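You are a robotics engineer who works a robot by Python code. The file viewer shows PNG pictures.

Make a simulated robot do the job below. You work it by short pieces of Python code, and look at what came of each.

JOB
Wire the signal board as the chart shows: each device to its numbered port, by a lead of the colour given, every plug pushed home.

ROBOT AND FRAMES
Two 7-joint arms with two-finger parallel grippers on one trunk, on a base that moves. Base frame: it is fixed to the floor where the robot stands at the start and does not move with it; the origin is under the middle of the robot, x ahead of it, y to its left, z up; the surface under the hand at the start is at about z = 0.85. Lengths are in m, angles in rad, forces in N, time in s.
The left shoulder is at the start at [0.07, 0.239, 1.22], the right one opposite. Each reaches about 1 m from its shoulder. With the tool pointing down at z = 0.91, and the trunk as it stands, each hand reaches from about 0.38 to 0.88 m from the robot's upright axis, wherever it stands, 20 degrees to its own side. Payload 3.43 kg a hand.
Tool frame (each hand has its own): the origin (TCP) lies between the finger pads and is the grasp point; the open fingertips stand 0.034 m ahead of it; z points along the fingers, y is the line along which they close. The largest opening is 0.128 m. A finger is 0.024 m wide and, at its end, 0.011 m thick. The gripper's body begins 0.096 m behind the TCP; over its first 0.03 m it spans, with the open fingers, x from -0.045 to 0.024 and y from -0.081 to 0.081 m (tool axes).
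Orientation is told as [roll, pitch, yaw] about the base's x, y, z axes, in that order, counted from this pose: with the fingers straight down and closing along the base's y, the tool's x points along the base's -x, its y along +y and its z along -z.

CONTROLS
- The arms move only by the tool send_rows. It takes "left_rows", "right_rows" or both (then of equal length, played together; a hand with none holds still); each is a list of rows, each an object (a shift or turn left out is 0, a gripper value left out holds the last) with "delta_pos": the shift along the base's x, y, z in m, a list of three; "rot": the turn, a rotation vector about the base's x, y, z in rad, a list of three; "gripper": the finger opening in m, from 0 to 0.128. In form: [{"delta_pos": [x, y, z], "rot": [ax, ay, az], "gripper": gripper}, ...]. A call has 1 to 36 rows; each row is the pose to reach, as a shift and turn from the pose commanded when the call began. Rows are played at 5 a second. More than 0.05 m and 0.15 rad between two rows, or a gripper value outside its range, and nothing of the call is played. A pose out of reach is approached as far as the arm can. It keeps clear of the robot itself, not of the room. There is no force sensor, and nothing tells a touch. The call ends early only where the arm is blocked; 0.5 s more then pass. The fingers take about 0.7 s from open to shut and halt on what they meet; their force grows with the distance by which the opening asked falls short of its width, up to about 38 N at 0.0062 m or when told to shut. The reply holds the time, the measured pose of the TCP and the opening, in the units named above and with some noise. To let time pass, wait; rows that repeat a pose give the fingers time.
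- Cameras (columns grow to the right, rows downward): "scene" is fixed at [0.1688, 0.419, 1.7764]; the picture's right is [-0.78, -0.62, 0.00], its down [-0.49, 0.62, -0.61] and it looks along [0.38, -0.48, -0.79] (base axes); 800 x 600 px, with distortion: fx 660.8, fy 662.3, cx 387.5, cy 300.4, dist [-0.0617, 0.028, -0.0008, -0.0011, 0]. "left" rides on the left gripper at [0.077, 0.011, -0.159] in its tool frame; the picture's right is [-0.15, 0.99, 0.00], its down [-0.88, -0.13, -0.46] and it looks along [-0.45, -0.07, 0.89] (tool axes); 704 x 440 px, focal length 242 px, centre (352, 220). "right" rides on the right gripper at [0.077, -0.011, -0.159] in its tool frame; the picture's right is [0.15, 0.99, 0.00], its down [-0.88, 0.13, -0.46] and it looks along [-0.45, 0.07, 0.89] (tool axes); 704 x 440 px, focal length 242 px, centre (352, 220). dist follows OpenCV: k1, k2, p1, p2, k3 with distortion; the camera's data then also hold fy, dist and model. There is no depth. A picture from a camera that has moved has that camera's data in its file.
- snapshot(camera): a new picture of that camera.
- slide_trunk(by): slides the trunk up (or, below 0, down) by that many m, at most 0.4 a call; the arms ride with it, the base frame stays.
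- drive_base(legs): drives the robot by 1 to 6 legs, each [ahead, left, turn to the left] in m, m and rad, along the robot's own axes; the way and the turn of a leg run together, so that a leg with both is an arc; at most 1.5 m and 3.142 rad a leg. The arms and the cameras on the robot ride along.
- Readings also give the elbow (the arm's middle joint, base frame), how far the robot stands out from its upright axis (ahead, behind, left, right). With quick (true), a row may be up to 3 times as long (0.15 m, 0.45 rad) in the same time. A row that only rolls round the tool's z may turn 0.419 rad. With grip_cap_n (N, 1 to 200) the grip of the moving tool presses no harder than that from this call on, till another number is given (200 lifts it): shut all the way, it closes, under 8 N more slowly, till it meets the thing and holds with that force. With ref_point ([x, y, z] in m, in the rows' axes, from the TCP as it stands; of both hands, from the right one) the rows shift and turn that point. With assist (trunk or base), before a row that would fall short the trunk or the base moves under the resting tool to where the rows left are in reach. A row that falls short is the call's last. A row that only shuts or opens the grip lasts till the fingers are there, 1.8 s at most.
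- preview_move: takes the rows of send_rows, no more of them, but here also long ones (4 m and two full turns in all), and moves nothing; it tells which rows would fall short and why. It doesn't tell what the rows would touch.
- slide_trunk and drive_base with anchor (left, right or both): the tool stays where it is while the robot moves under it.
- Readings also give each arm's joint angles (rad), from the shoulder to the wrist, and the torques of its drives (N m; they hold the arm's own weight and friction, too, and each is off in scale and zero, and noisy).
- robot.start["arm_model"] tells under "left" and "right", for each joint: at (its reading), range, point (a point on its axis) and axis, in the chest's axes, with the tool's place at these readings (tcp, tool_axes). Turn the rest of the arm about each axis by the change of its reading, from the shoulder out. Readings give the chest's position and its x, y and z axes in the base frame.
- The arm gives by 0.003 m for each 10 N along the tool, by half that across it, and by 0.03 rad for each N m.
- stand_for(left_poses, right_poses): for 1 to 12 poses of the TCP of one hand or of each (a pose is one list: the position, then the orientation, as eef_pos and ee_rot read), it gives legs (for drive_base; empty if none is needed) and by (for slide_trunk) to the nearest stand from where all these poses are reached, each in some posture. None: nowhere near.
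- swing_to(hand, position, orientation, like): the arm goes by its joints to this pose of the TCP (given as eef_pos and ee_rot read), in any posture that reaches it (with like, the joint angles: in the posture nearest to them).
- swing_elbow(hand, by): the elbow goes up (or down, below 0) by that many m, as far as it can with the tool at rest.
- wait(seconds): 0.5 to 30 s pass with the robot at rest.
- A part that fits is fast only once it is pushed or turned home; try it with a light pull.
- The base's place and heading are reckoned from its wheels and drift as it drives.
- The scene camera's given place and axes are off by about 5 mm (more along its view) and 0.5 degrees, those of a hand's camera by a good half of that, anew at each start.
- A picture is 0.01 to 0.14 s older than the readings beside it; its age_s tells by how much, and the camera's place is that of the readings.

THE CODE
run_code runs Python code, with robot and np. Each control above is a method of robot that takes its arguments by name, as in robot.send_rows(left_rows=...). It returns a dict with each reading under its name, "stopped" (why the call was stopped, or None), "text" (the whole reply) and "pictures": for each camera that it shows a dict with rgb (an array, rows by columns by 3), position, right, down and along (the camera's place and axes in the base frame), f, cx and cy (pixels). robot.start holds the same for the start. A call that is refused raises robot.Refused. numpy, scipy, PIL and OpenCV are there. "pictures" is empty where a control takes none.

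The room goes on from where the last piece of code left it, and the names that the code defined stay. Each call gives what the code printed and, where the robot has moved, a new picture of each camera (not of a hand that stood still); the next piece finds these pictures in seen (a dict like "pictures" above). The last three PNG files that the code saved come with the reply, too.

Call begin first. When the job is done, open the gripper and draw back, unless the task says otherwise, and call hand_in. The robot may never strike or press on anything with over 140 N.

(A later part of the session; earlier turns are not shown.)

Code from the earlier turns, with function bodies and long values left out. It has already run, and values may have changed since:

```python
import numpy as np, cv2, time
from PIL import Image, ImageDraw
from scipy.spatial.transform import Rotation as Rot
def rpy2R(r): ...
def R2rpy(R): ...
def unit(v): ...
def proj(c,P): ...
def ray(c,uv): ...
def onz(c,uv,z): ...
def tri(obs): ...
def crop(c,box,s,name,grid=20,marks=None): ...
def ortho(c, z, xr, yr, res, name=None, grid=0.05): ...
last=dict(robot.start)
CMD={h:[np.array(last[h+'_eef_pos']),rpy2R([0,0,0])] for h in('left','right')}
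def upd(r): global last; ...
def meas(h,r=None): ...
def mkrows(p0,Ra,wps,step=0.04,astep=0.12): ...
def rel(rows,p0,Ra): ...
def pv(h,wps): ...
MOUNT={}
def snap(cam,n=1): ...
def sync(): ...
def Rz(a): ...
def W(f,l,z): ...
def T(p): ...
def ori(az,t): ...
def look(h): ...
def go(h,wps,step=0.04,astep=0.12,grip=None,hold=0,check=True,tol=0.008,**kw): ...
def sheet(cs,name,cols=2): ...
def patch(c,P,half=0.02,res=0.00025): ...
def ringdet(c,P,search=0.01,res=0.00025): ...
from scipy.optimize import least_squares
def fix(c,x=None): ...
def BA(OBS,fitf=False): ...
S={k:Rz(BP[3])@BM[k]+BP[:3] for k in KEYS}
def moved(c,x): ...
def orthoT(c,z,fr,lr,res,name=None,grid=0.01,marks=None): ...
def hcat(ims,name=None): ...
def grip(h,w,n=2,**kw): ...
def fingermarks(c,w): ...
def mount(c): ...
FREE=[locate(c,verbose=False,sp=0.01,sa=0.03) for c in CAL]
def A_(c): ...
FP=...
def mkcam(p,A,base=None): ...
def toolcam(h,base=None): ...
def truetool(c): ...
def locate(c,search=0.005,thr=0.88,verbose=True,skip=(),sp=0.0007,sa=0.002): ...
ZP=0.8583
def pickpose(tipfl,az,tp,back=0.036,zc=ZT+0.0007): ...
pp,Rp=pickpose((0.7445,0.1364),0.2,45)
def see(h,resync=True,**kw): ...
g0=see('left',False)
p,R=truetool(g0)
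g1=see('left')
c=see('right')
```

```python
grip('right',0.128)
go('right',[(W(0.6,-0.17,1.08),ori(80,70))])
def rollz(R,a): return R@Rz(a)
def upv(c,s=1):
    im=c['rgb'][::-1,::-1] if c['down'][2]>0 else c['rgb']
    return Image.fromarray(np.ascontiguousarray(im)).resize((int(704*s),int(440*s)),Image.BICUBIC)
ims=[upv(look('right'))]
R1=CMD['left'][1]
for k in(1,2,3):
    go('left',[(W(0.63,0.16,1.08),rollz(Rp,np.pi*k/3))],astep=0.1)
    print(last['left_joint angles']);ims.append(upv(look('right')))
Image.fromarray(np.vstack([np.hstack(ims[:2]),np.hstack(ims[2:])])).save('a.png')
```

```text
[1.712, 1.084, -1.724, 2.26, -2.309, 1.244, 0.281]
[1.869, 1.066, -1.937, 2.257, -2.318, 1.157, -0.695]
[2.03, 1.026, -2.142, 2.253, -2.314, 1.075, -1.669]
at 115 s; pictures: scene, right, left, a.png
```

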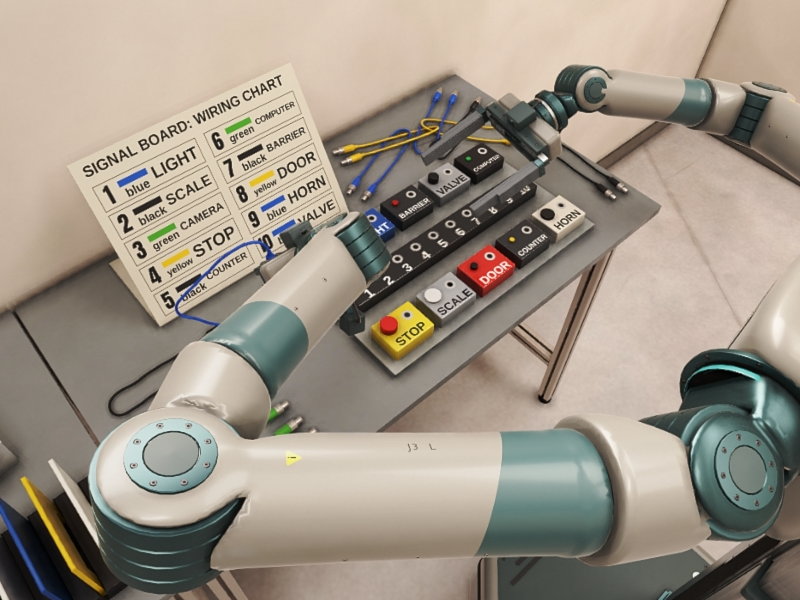

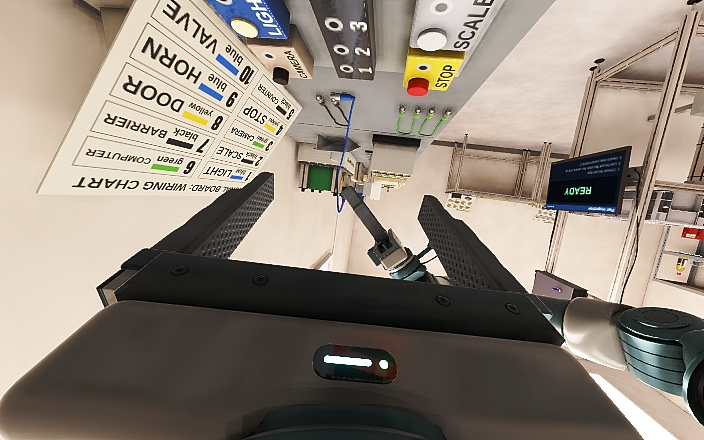

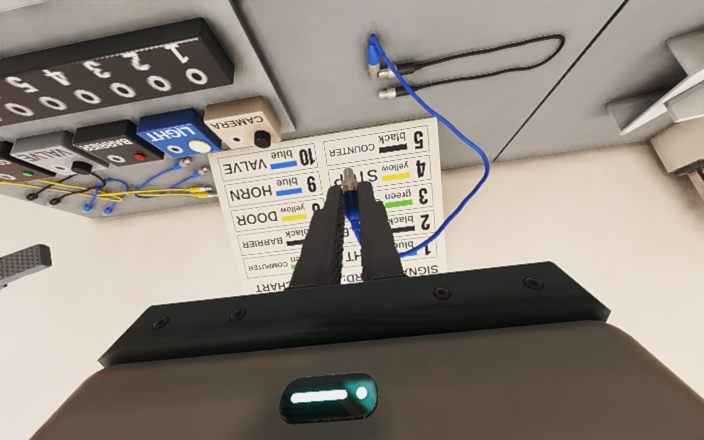

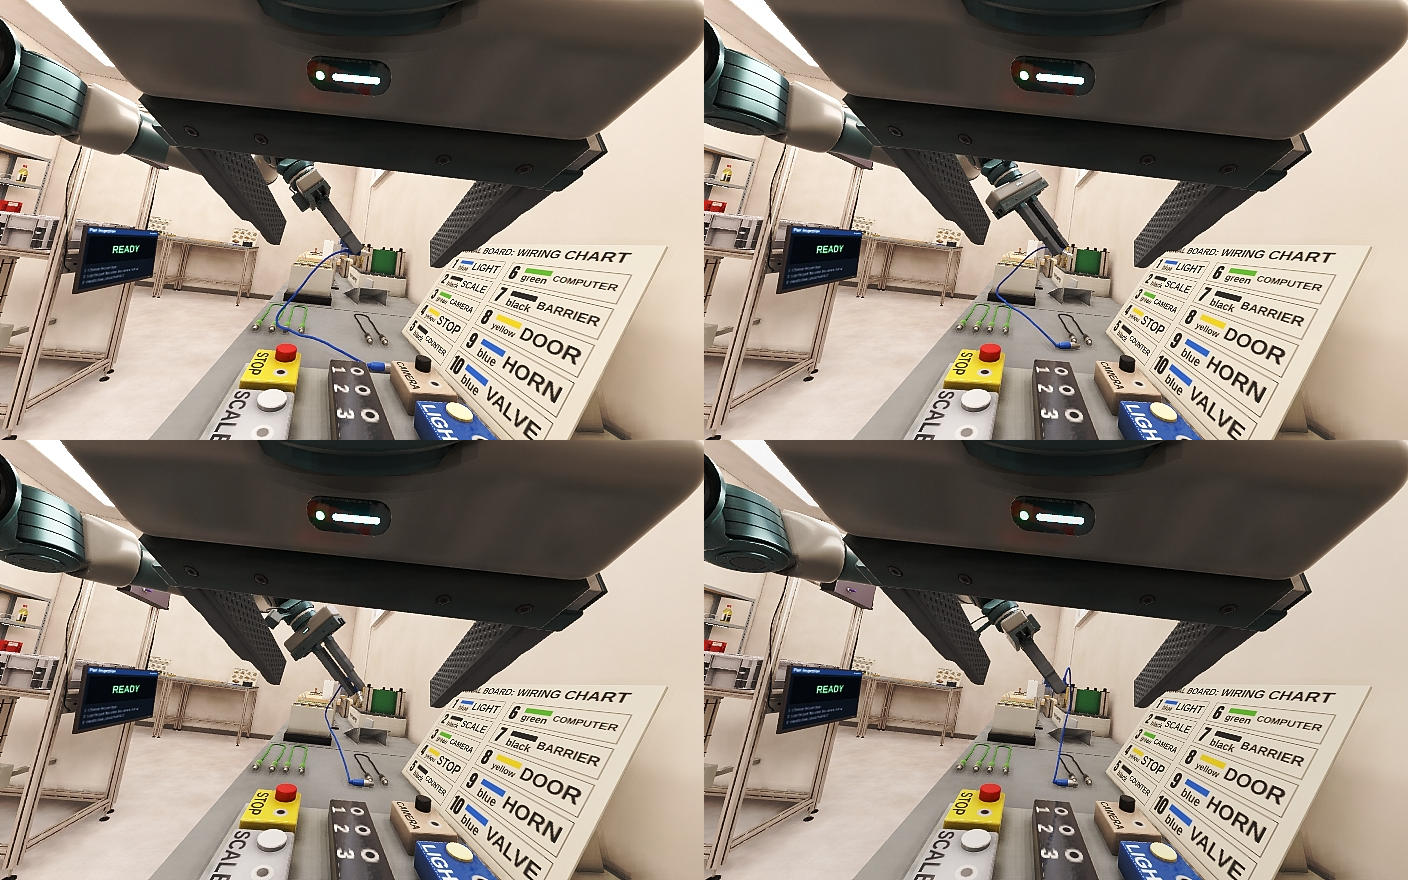

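```python
Ri=CMD['left'][1]
go('left',[(W(0.60,0.10,1.14),Ri),(W(0.56,0.05,1.25),Ri)],step=0.015)
ims=[]
for i in range(4):
    ims.append(crop(np.array(upv(look('right'))),(260,140,460,400),2.4,None,0))
hcat(ims,'a.png')
```

```text
at 123 s; pictures: scene, left, a.png
```

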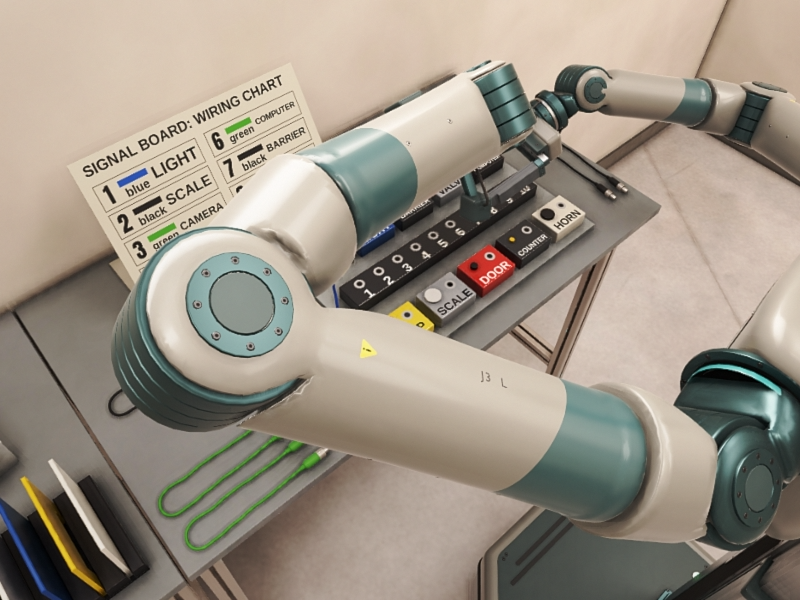

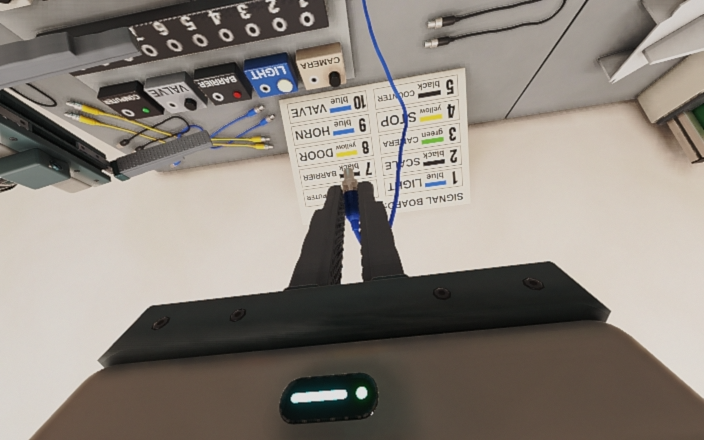

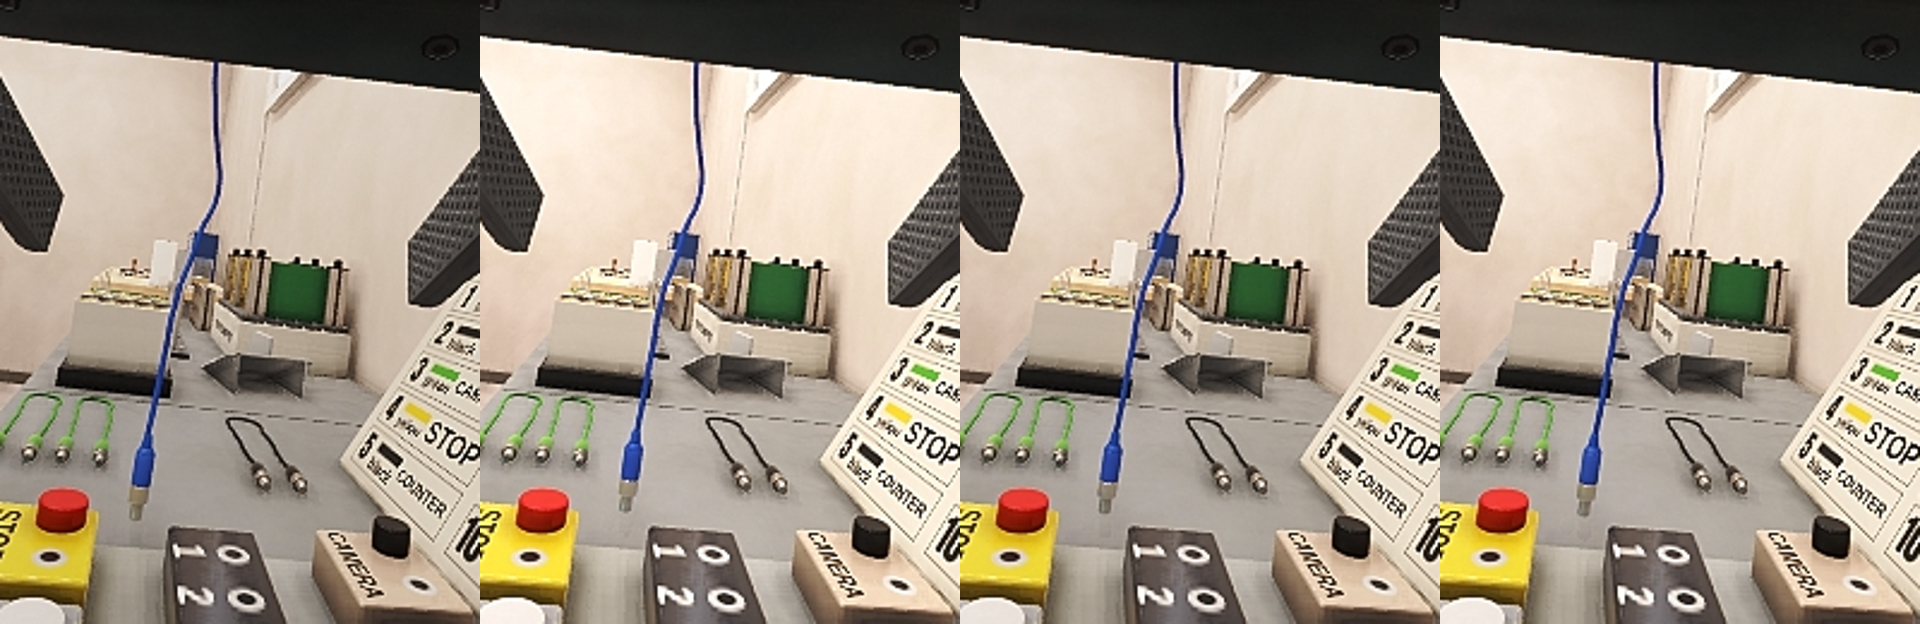

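```python
lib2=r'''
from scipy.ndimage import map_coordinates, gaussian_filter
from scipy.optimize import minimize
# plug profile: distance from the tip, radius
SEG=[(0.001,0.011,0.0045),(0.013,0.022,0.007),(0.024,0.044,0.007)]
def plug_edges(c,tip,ax,seg=SEG,cable=False):
    # ax points from the cable to the tip. returns 3D points and 3D normals
    v=unit(tip-ax*0.025-c['position']);n=unit(np.cross(ax,v));m=np.cross(n,ax)
    if m@v>0:m=-m
    P=[];N=[];Wt=[]
    for a,b,r in seg+([(0.058,0.07,0.00225)] if cable else []):
        for s in np.arange(a,b+1e-6,0.002):
            for sg in(-1,1): P.append(tip-ax*s+sg*r*n);N.append(sg*n);Wt.append(1.)
    for an in np.linspace(-1.0,1.0,7):
        P.append(tip-ax*0.023+0.007*(np.cos(an)*m+np.sin(an)*n));N.append(ax);Wt.append(2.)
    sg=-1 if ax@v>0 else 1
    for an in np.linspace(-1.0,1.0,5):
        P.append(tip+0.0042*(-sg*np.cos(an)*m+np.sin(an)*n));N.append(ax);Wt.append(1.)
    return np.array(P),np.array(N),np.array(Wt)
def plug_outline(c,tip,ax):
    v=unit(tip-ax*0.025-c['position']);n=unit(np.cross(ax,v))
    pr=[(0,.0045),(.012,.0045),(.012,.007),(.023,.007),(.046,.007),(.049,.004),(.056,.003)]
    pts=[tip-ax*s+r*n for s,r in pr]+[tip-ax*s-r*n for s,r in pr[::-1]]
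    return np.vstack([proj(c,pts),proj(c,pts[0])])
def grads(c):
    if 'grad' not in c:
        im=np.sqrt(c['rgb'].astype(float)+10)
        c['grad']=[(gaussian_filter(im[...,k],0.7,order=(0,1)),gaussian_filter(im[...,k],0.7,order=(1,0))) for k in range(3)]
    return c['grad']
def hidden(c,P,boxes):
    hid=np.zeros(len(P),bool)
    for p,R,lo,hi in boxes:
        o=R.T@(c['position']-p);d=(P-p)@R-o
        with np.errstate(divide='ignore',invalid='ignore'):
            t1=(lo-o)/d;t2=(hi-o)/d
        tn=np.minimum(t1,t2).max(1);tf=np.maximum(t1,t2).min(1)
        hid|=(tn<tf)&(tn<1.0)&(tf>0)
    return hid
def fingerboxes(p,R,w):
    w=w/2+0.0002;b=[]
    for lo,hi in[([-.0125,w,0.0],[.0125,w+.0125,.0345]),([-.0125,w,-0.1],[.0125,w+.022,0.005])]:
        lo=np.array(lo);hi=np.array(hi);b.append((p,R,lo,hi))
        b.append((p,R,np.array([lo[0],-hi[1],lo[2]]),np.array([hi[0],-lo[1],hi[2]])))
    return b
def edgescore(c,tip,ax,vis=None,cable=False):
    P,N,Wt=plug_edges(c,tip,ax,cable=cable)
    u=proj(c,P);n=proj(c,P+N*1e-4)-u;n/=np.linalg.norm(n,axis=1)[:,None]
    g=0
    for gx,gy in grads(c):
        g=g+(map_coordinates(gx,u.T[::-1],order=1)*n[:,0]+map_coordinates(gy,u.T[::-1],order=1)*n[:,1])**2
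    s=np.sqrt(np.sqrt(g)+0.02)*Wt
    if vis is not None: s=s*vis
    return s.sum()
def fitplug(cams,tip,ax,sp=0.003,sa=0.1,boxes=(),rng=0.002,cable=False,extra=None):
    ax=unit(ax);e1=unit(np.cross(ax,[0.3,0.5,0.1]));e2=np.cross(ax,e1);mid=tip-ax*0.028
    vis=[~hidden(c,plug_edges(c,tip,ax,cable=cable)[0],boxes) for c in cams]
    def pose(x):
        a=unit(ax+(x[3]*e1+x[4]*e2)*0.03);return mid+x[:3]*0.001+a*0.028,a
    def cost(x):
        t,a=pose(x)
        return -sum(edgescore(c,t,a,v,cable) for c,v in zip(cams,vis))+0.5*((x[:3]*0.001/sp)**2).sum()+0.5*((x[3:]*0.03/sa)**2).sum()+(extra(t,a) if extra else 0)
    g=np.arange(-rng,rng+1e-6,0.001)*1000
    cand=sorted([(cost(np.array([a,b,d,0,0])),(a,b,d,0,0)) for a in g for b in g for d in g])[:3]
    best=min([minimize(cost,np.array(x0,float),method='Nelder-Mead',options=dict(initial_simplex=np.array(x0)+np.vstack([np.zeros(5),np.eye(5)*0.7]),xatol=0.02,fatol=0.01)) for _,x0 in cand],key=lambda s:s.fun)
    t,a=pose(best.x)
    return t,a,-best.fun
def showplug(c,tip,ax,size=440,span=0.05,more=(),marks=()):
    mid=tip-ax*0.022;u=proj(c,mid);hw=max(12,int(span*c['f']/((mid-c['position'])@c['along'])))
    x0,y0=int(u[0])-hw,int(u[1])-hw;s=size/(2*hw)
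    im=Image.fromarray(c['rgb']).crop((x0,y0,x0+2*hw,y0+2*hw)).resize((size,size),Image.BICUBIC)
    d=ImageDraw.Draw(im)
    for (t,a),col in zip([(tip,ax)]+list(more),[(255,0,0),(0,255,255),(255,255,0)]):
        o=(plug_outline(c,t,a)+.5-[x0,y0])*s
        for q in o: d.ellipse([q[0]-1.5,q[1]-1.5,q[0]+1.5,q[1]+1.5],fill=col)
        P,N,Wt=plug_edges(c,t,a)
        for q in (proj(c,P)+.5-[x0,y0])*s: d.ellipse([q[0]-.8,q[1]-.8,q[0]+.8,q[1]+.8],fill=col)
    for m in marks:
        q=(proj(c,m)+.5-[x0,y0])*s;d.line([q[0]-4,q[1],q[0]+4,q[1]],fill=(0,255,0));d.line([q[0],q[1]-4,q[0],q[1]+4],fill=(0,255,0))
    return im.rotate(180) if c['down'][2]>0 else im
'''
open('lib2.py','w').write(lib2);exec(lib2)
go('left',[(W(0.56,0.05,1.31),Ri),(W(0.58,0.0,1.36),Ri)],step=0.015)
go('right',[(W(0.6,-0.13,1.05),ori(80,35))])
robot.wait(seconds=2)
h1=see('right')
go('right',[(W(0.55,-0.08,1.05),ori(50,35))])
h2=see('right')
hcat([crop(c,(250,40,460,280),4,None,20) for c in(h1,h2)],'a.png')
print(last['left_joint angles'])
```

```text
right 9 rings dx [ 3.  -0.7  0.9  0.3  0.2  0.5] res med 0.06 max 0.08
right 10 rings dx [ 1.  -0.7 -0.2 -0.4  0.2  0.2] res med 0.06 max 0.11
[2.459, 0.641, -1.822, 2.079, -1.592, 1.36, -1.71]
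at 132 s; pictures: scene, right, left, a.png
```

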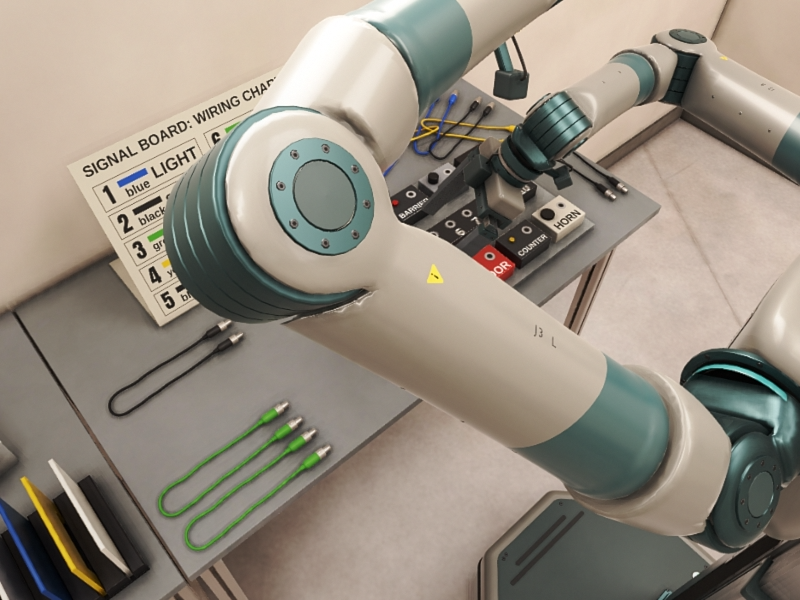

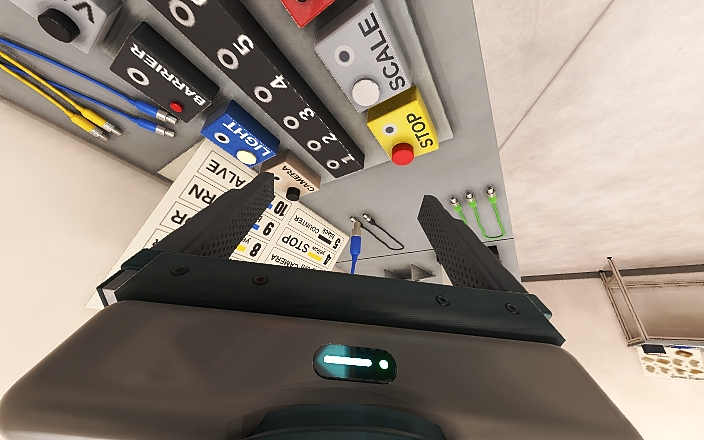

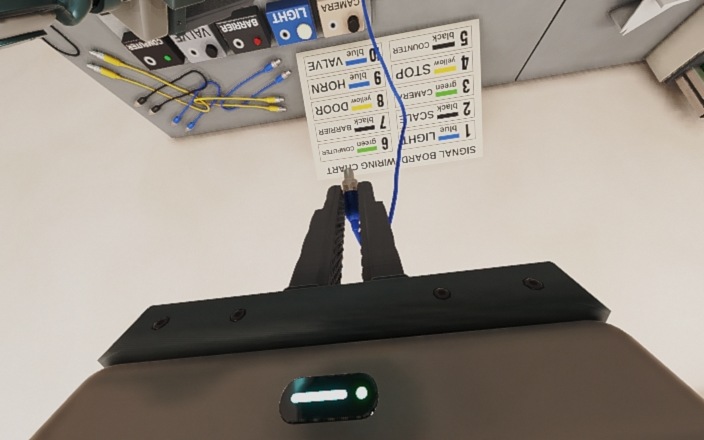

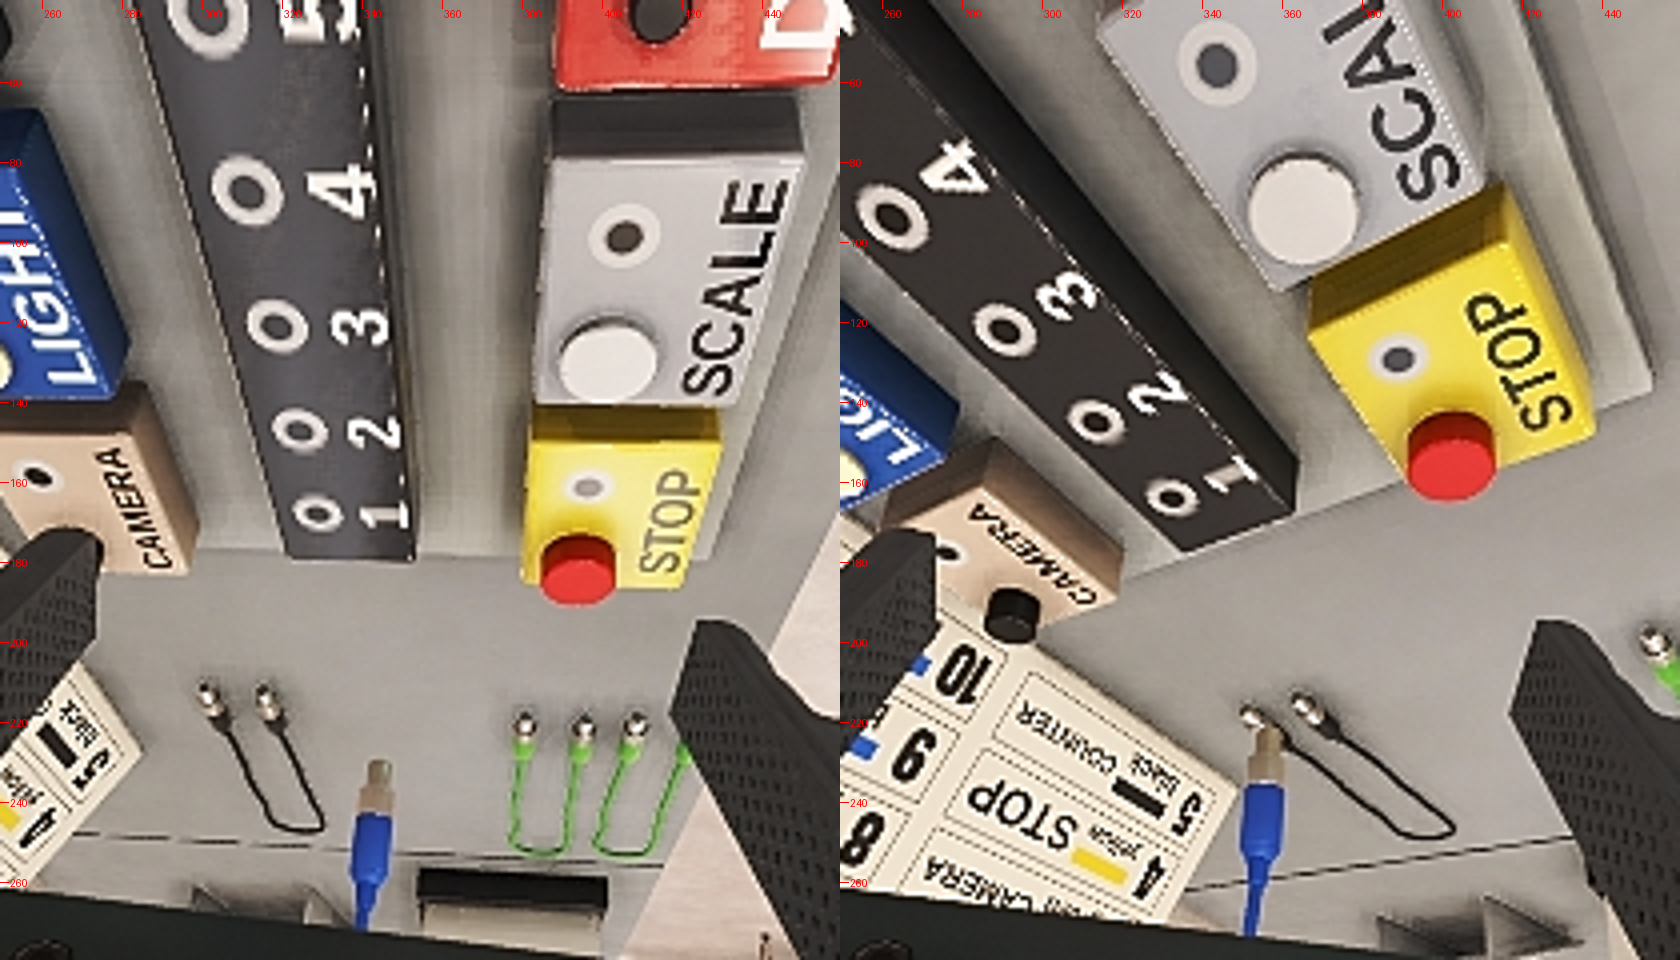

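```python
P,e=tri([(h1,(342,250.7)),(h2,(355,244))]);print(T(P),e)
t0=time.time()
DN=np.array([0,0,-1.])
tip,ax,sc=fitplug([h1,h2],P+DN*0.035,DN,cable=False)
print(T(tip),T(ax),sc,time.time()-t0)
hcat([showplug(c,tip,ax,600) for c in(h1,h2)],'a.png')
```

```text
[0.6227 0.0395 1.0156] [array([-0.,  0.]), array([ 0., -0.])]
[0.6225 0.0395 0.9836] [ 0.0117  0.0146 -0.9998] 200.6489139570436 0.9556641578674316
at 132 s; pictures: a.png
```

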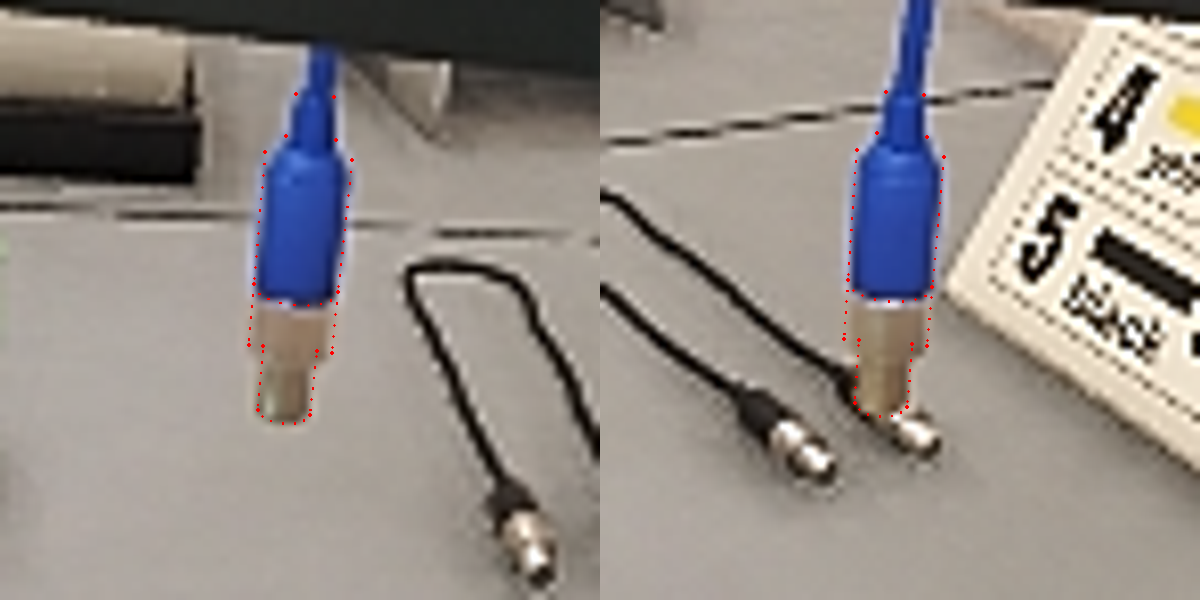

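```python
def airpose(tip,az,t,ax=DN,G=(0,0,0.024),back=0.035):
    R=ori(az,t);return tip-ax*back-R@np.array(G),R
pa,Ra=airpose(tip,80,35)
def hdir(az): return W(np.cos(np.radians(az)),np.sin(np.radians(az)),0)
go('right',[(pa-hdir(80)*0.05,Ra)],grip=0.05)
h3=see('right')
tip,ax,sc=fitplug([h1,h2,h3],tip,ax,rng=0.001);print(T(tip),T(ax),sc)
pa,Ra=airpose(tip,80,35)
go('right',[(pa,Ra)],step=0.015)
h4=see('right');print('err',T(CMD['right'][0]-pa)*1000)
tip,ax,sc=fitplug([h1,h2,h3,h4],tip,ax,rng=0.001);print(T(tip),T(ax),sc)
hcat([showplug(c,tip,ax,450) for c in(h1,h2,h3,h4)],'a.png')
p,R=truetool(h4);print('in tool',R.T@(tip-p),R.T@ax)
```

```text
right 5 rings dx [ 1.2 -1.1 -1.   0.6  0.5  0. ] res med 0.04 max 0.09
[0.6223 0.039  0.9834] [ 0.0035 -0.0026 -1.    ] 309.1837909044645
right 4 rings dx [ 1.5  0.7 -2.8 -0.3  0.5  0.1] res med 0.12 max 0.13
err [0.4949 1.0878 0.0746]
[0.6223 0.0391 0.9832] [-0.0014 -0.0087 -1.    ] 420.94792951802174
in tool [0.0206 0.0003 0.0525] [ 0.5737 -0.0009  0.8191]
at 136 s; pictures: scene, right, a.png
```

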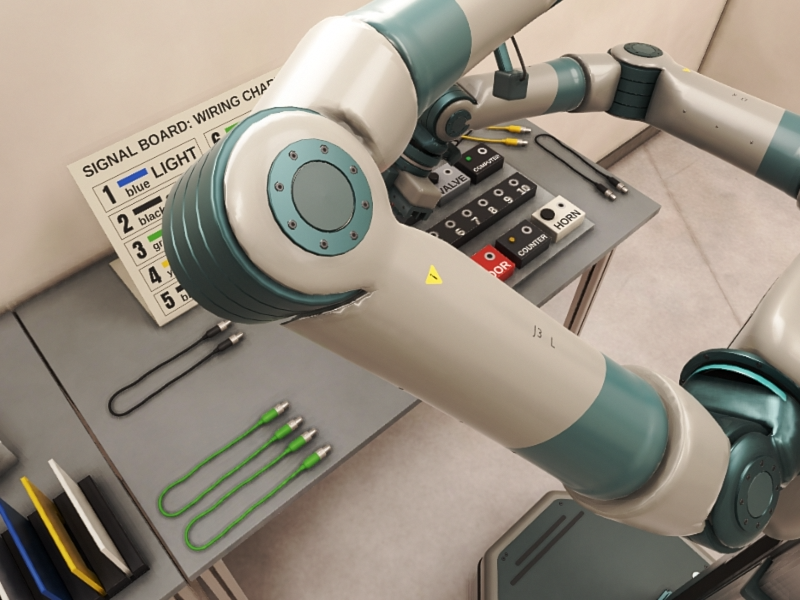

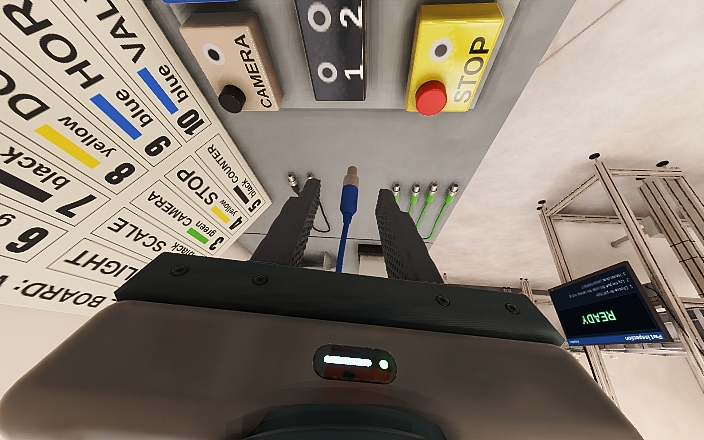

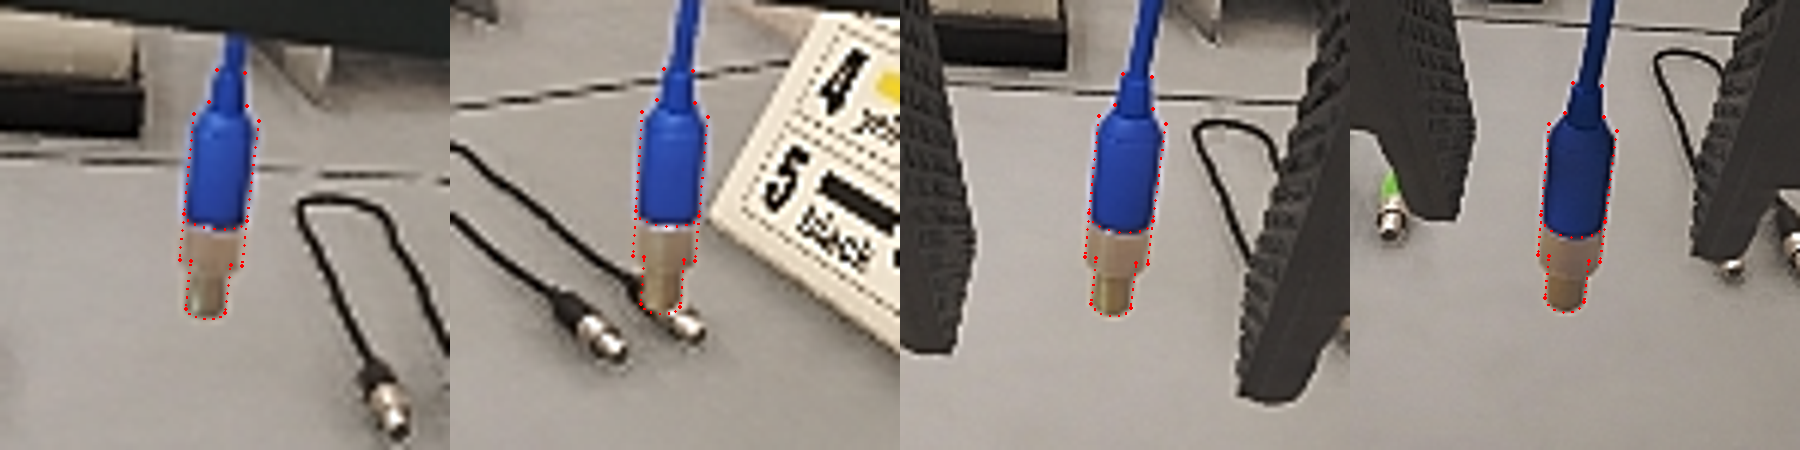

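```python
HOLD={}
grip('right',0.0,3);print(last['right_width'])
h5=see('right',False)
p,R=truetool(h4);HOLD['right']=(R.T@(tip-p)*[1,0,1],unit(R.T@ax*[1,0,1]))
p,R=truetool(g0);HOLD['left']=(R.T@(W(0.7465,0.1364,ZP)-p)*[1,0,1],unit(R.T@hdir(0)*[1,0,1]))
print(HOLD)
def held(h,pose=None):
    p,R=pose or CMD[h];return p+R@HOLD[h][0],R@HOLD[h][1]
def tippose(h,tip,az):
    t,a=HOLD[h];R=ori(az,np.degrees(np.arctan2(a[0],a[2])))
    b=R@a;v=np.cross(b,DN);R=Rot.from_rotvec(v).as_matrix()@R
    return np.array(tip)-R@t,R
def go2(L,Rr,step=0.03,astep=0.1,check=True):
    # both hands together, one waypoint each
    tg={'left':L,'right':Rr}
    n=max(len(mkrows(*CMD[h],[tg[h]],step,astep)) for h in tg)
    rows={}
    for h in tg:
        p,R=CMD[h];p1,R1=tg[h];rv=Rot.from_matrix(R1@R.T).as_rotvec()
        rows[h]=[(p+(p1-p)*i/n,Rot.from_rotvec(rv*i/n).as_matrix()@R) for i in range(1,n+1)]
    for k in range(0,n,36):
        a={h+'_rows':rel(rows[h][k:k+36],*CMD[h]) for h in tg}
        t=robot.preview_move(**a)['text']
        if check and 'every row is in reach' not in t: print('PREVIEW',t);raise RuntimeError('preview')
        r=upd(robot.send_rows(**a))
        for h in tg: CMD[h]=list(rows[h][k:k+36][-1])
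        for h in tg:
            p,R=meas(h);e=np.linalg.norm(p-CMD[h][0]);ea=np.linalg.norm(Rot.from_matrix(R@CMD[h][1].T).as_rotvec())
            if r['stopped'] or e>0.008 or ea>0.05: print('DEVIATION',h,e,ea,r['text']);sync();raise RuntimeError('dev')
    return r
UP=np.array([0,0,1.])
go('left',[(W(0.58,0.06,1.30),Ri)],step=0.02)
go2(tippose('left',W(0.62,0.12,1.12),-20),tippose('right',W(0.68,-0.08,0.98),80))
go2(tippose('left',S['1']+UP*0.06,-30),tippose('right',S['LIGHT']+UP*0.05,80))
cl=see('left');cr=see('right')
```

```text
0.0126
right 4 rings dx [ 1.  -0.1 -2.   0.1  0.2  0.1] res med 0.10 max 0.13
{'right': (array([0.0206, 0.    , 0.0525]), array([ 0.5737, -0.    ,  0.8191])), 'left': (array([ 0.019 , -0.    ,  0.0554]), array([ 0.7094, -0.    ,  0.7048]))}
left 15 rings dx [-1.6 -0.2  0.2  0.2  0.7  0. ] res med 0.06 max 0.09
right 8 rings dx [ 2.6 -1.1  0.1  0.1 -0.  -0.8] res med 0.10 max 0.38
at 145 s; pictures: scene, right, left
```

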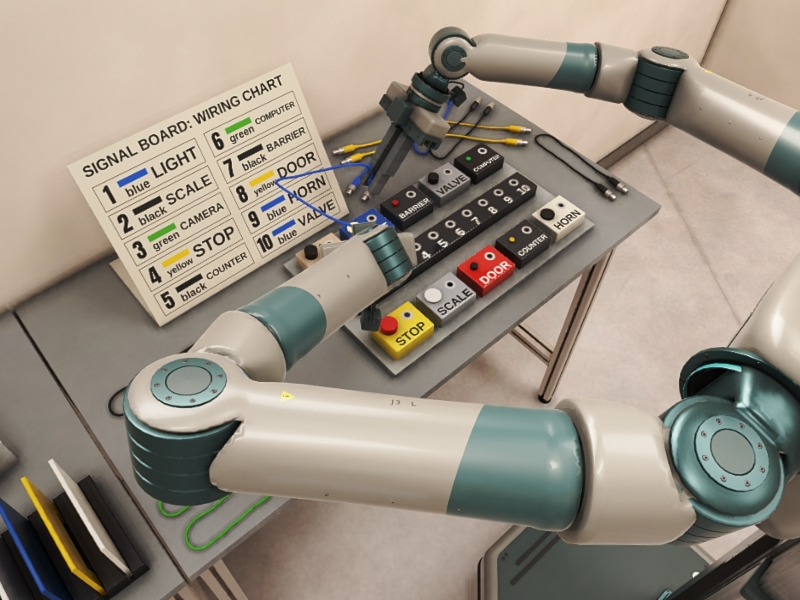

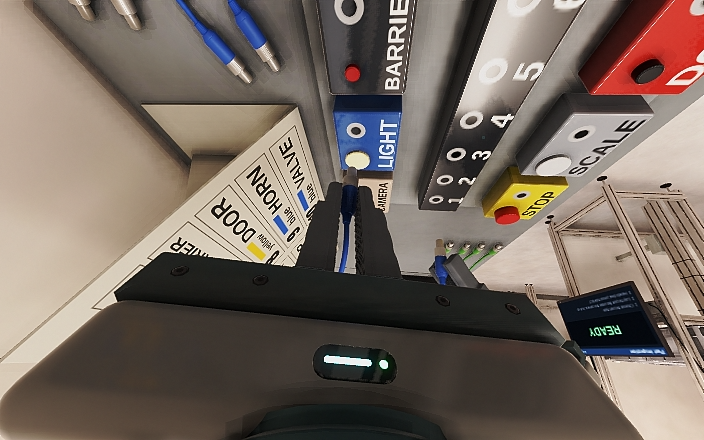

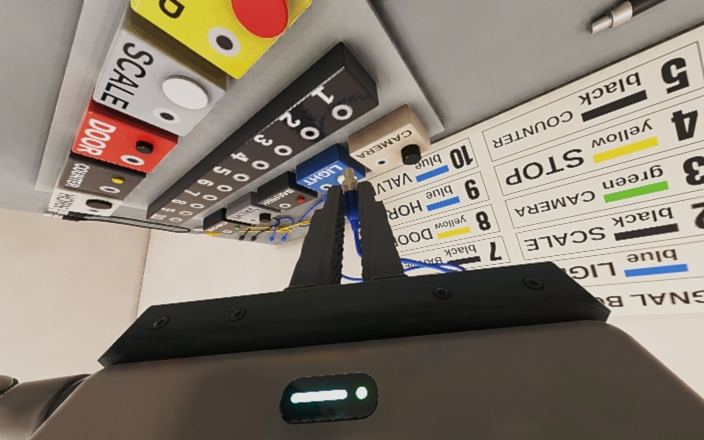

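```python
go2(tippose('left',S['1']+UP*0.015,-20),tippose('right',S['LIGHT']+UP*0.015,80),step=0.015)
cl=see('left');cr=see('right')
def boxes_now(cs):
    b=[]
    for c in cs: b+=fingerboxes(*truetool(c),last[c['cam']+'_width']+0.0015)
    return b
bx=boxes_now([cl,cr])
t0,a0=held('left')
t,a,sc=fitplug([cl,cr],t0,a0,boxes=bx,sp=0.002,sa=0.05,rng=0.001)
print('left',T(t-t0)*1000,T(a),T(t0-S['1'])*1000)
t1,a1=held('right')
t2,a2,sc=fitplug([cr],t1,a1,boxes=bx,sp=0.001,sa=0.03,rng=0.001)
print('right',T(t2-t1)*1000,T(a2),T(t1-S['LIGHT'])*1000)
hcat([showplug(cl,t,a,600,0.04,more=[(t0,a0)],marks=[S['1']]),showplug(cr,t,a,600,0.04,more=[(t0,a0)],marks=[S['1']]),showplug(cr,t2,a2,600,0.04,more=[(t1,a1)],marks=[S['LIGHT']])],'a.png')
```

```text
left 11 rings dx [-0.6  0.3 -0.3  0.1 -0.   1.3] res med 0.08 max 0.27
right 10 rings dx [ 2.6 -0.5  0.4  0.4 -0.6  0.1] res med 0.14 max 0.39
left [ 0.6512 -0.8698  1.3142] [ 0.0021 -0.0099 -0.9999] [ 0.456  -0.4974 14.8261]
right [ 0.6127  0.362  -0.1664] [ 0.037   0.0031 -0.9993] [ 0.7545  0.7711 15.3986]
at 147 s; pictures: scene, right, left, a.png
```

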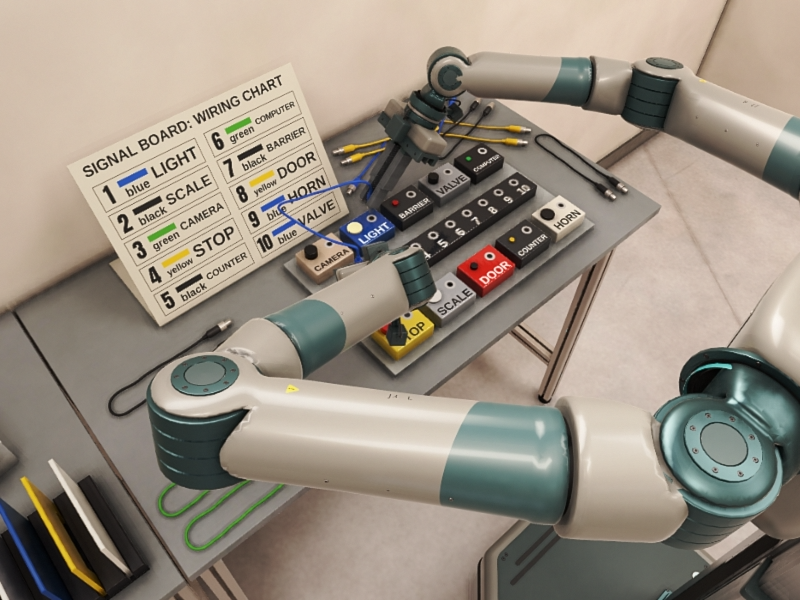

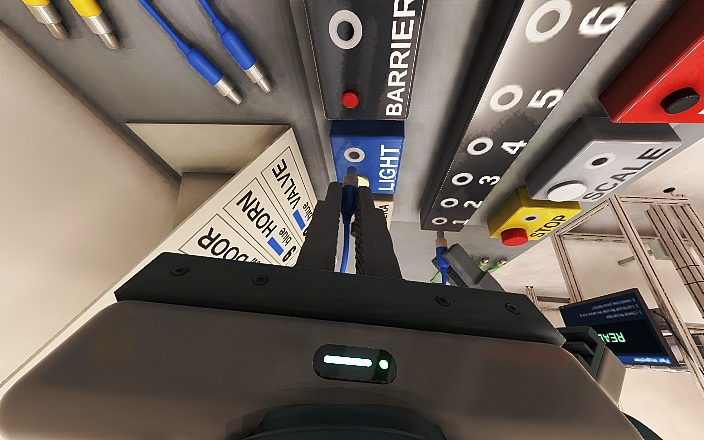

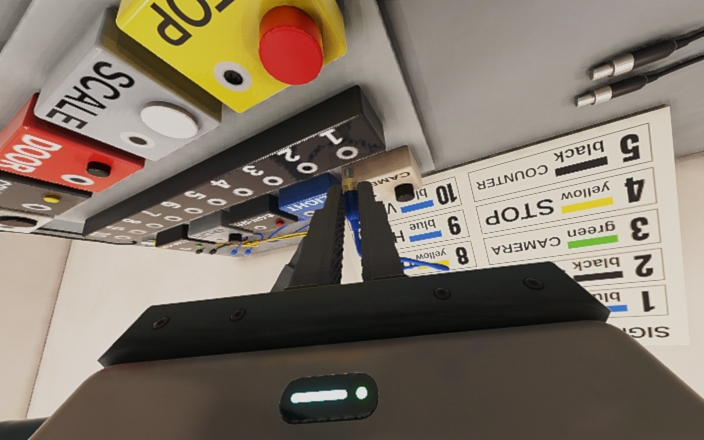

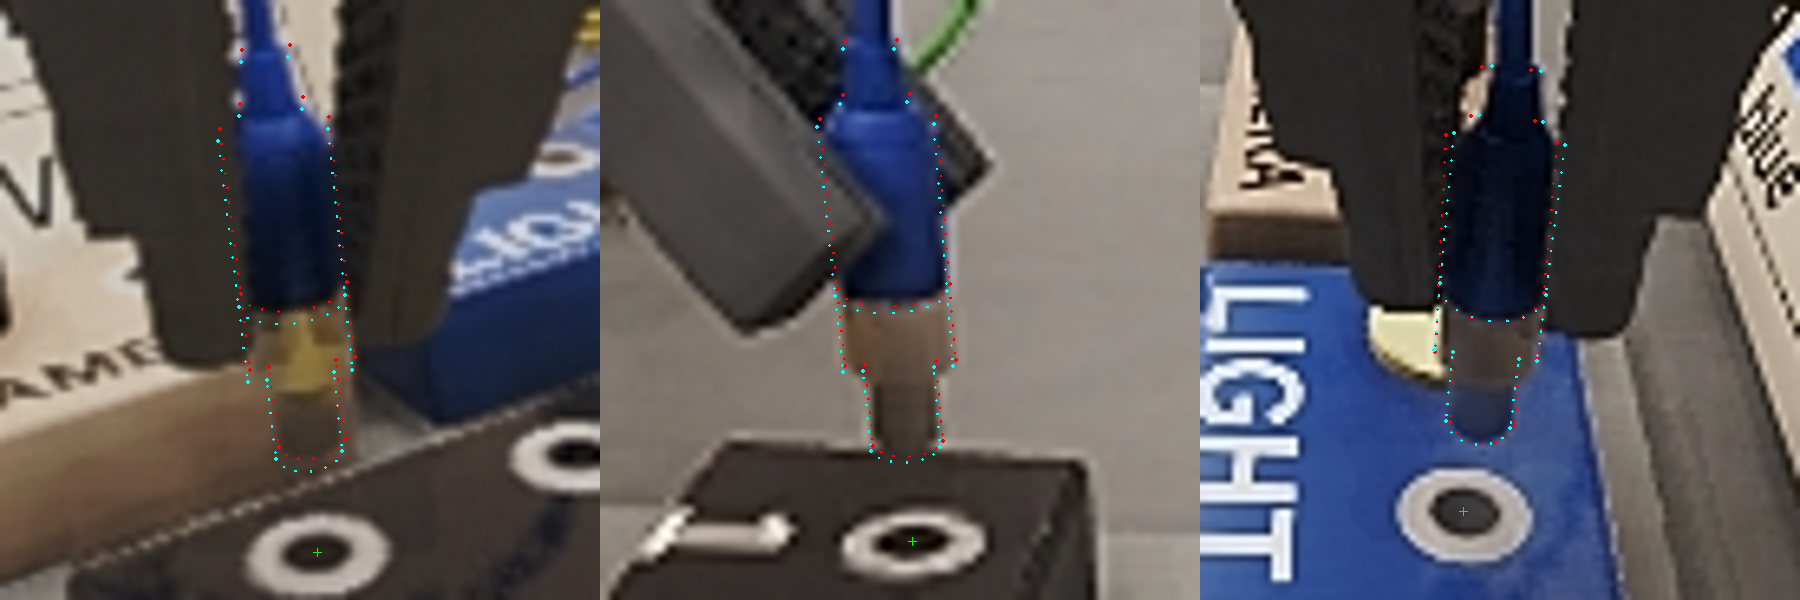

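```python
p,R=truetool(cl);HOLD['left']=(R.T@(t-p),unit(R.T@a*[1,0,1]));print(HOLD['left'])
def nudge(h,d,step=0.004,**kw):
    return go(h,[(CMD[h][0]+np.array(d),CMD[h][1])],step=step,check=False,**kw)
def align(h,k,az,hz=0.003,n=4,tol=0.00045):
    for i in range(n):
        go(h,[tippose(h,S[k]+UP*hz,az)],step=0.01)
        c=see(h,verbose=False,skip=(k,));e=held(h)[0]-S[k]
        print('align',len(c['ob']),np.round(T(e)*1000,2))
        if np.hypot(e[0],e[1])<tol: break
    return c
def state(h,k):
    c=see(h,False,verbose=False,skip=(k,));t,a=held(h,truetool(c))
    print(len(c['ob']),'rings; tip',np.round(T(t-S[k])*1000,2),'cmd',np.round(T(held(h)[0]-S[k])*1000,2),'read',np.round(T(held(h,c['tool'])[0]-S[k])*1000,1),'w',last[h+'_width'])
    return c,t,a
c=align('right','LIGHT',80)
ims=[showplug(c,*held('right'),450,0.035,marks=[S['LIGHT']])]
for dz in(0.006,0.005):
    nudge('right',[0,0,-dz],step=0.002)
    c,t,a=state('right','LIGHT');ims.append(showplug(c,t,a,450,0.035,marks=[S['LIGHT']]))
hcat(ims,'a.png')
```

```text
(array([ 0.0175, -0.0006,  0.0551]), array([ 0.7076, -0.    ,  0.7066]))
align 9 [-0.28 -1.06  2.8 ]
align 9 [0.07 0.42 3.54]
9 rings; tip [ 0.2  -0.14 -2.16] cmd [ 0.07  0.42 -2.46] read [ 1.1 -1.1 -2.4] w 0.0126
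9 rings; tip [ 0.24 -0.17 -5.82] cmd [ 0.07  0.42 -7.46] read [ 0.6 -1.  -6.1] w 0.0126
at 153 s; pictures: scene, right, a.png
```

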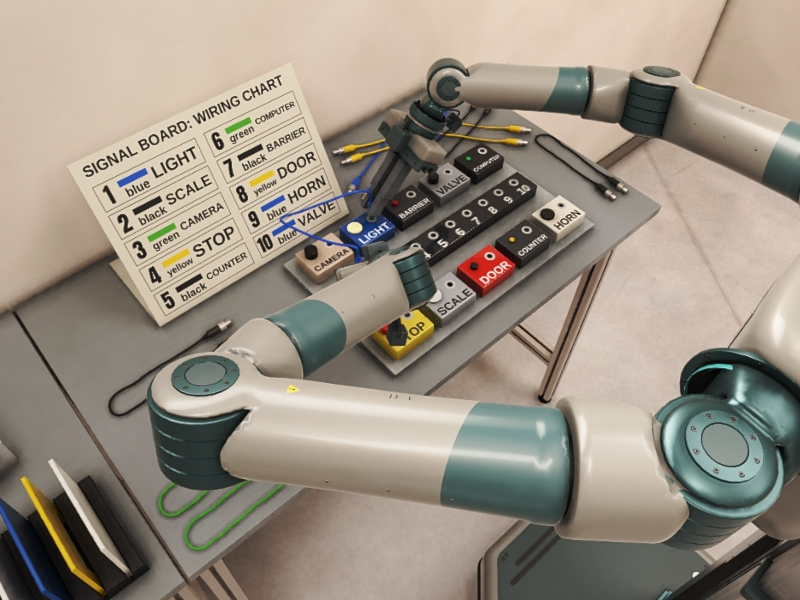

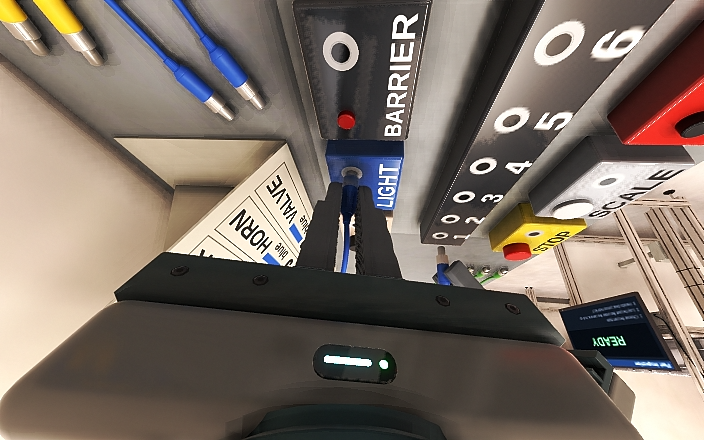

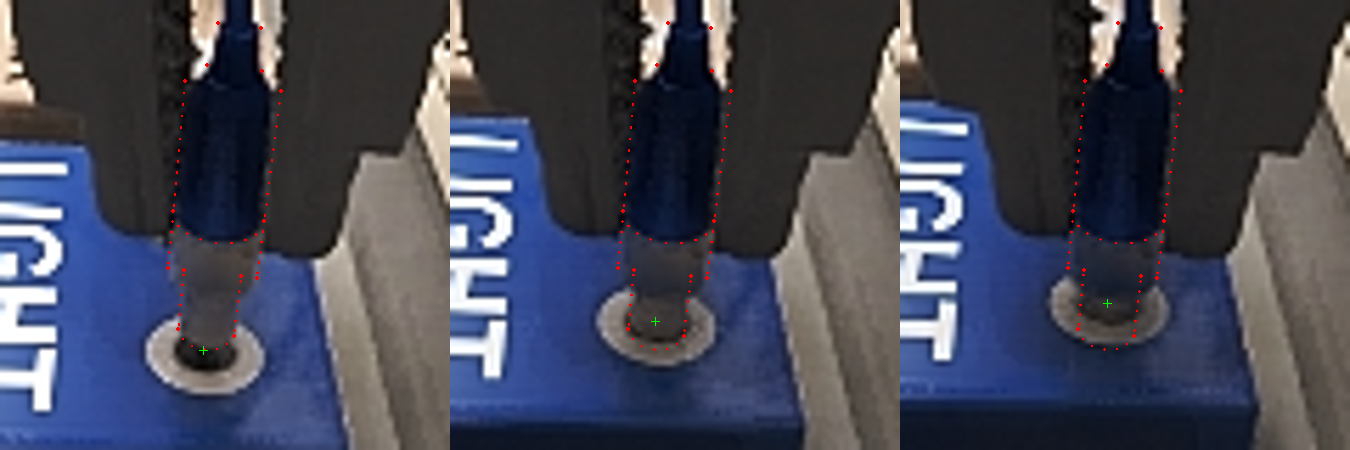

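```python
ims=[]
for dz in(0.003,0.003,0.003,0.002):
    nudge('right',[0,0,-dz],step=0.0015)
    c,t,a=state('right','LIGHT');ims.append(showplug(c,t,a,450,0.035,marks=[S['LIGHT']]));print(last['right_joint torques'])
hcat(ims,'a.png')
```

```text
9 rings; tip [ 0.23 -0.16 -6.81] cmd [  0.07   0.42 -10.46] read [-0.4 -0.1 -7. ] w 0.0126
[26.82, -1.33, 7.17, 1.33, 0.09, 0.12, -0.3]
9 rings; tip [ 0.23 -0.15 -8.  ] cmd [  0.07   0.42 -13.46] read [ 0.  -0.7 -8.3] w 0.0126
[24.63, -1.14, 5.27, 1.52, -0.44, -0.05, -0.1]
9 rings; tip [  0.26  -0.14 -12.26] cmd [  0.07   0.42 -16.46] read [ -0.1  -0.9 -12.8] w 0.0126
[25.87, -0.89, 6.19, 1.44, -0.15, -0.19, -0.12]
9 rings; tip [  0.27  -0.14 -12.24] cmd [  0.07   0.42 -18.46] read [  0.1  -1.  -12.8] w 0.0126
[23.56, -0.64, 4.71, 0.9, -0.52, -0.45, -0.15]
at 158 s; pictures: scene, right, a.png
```

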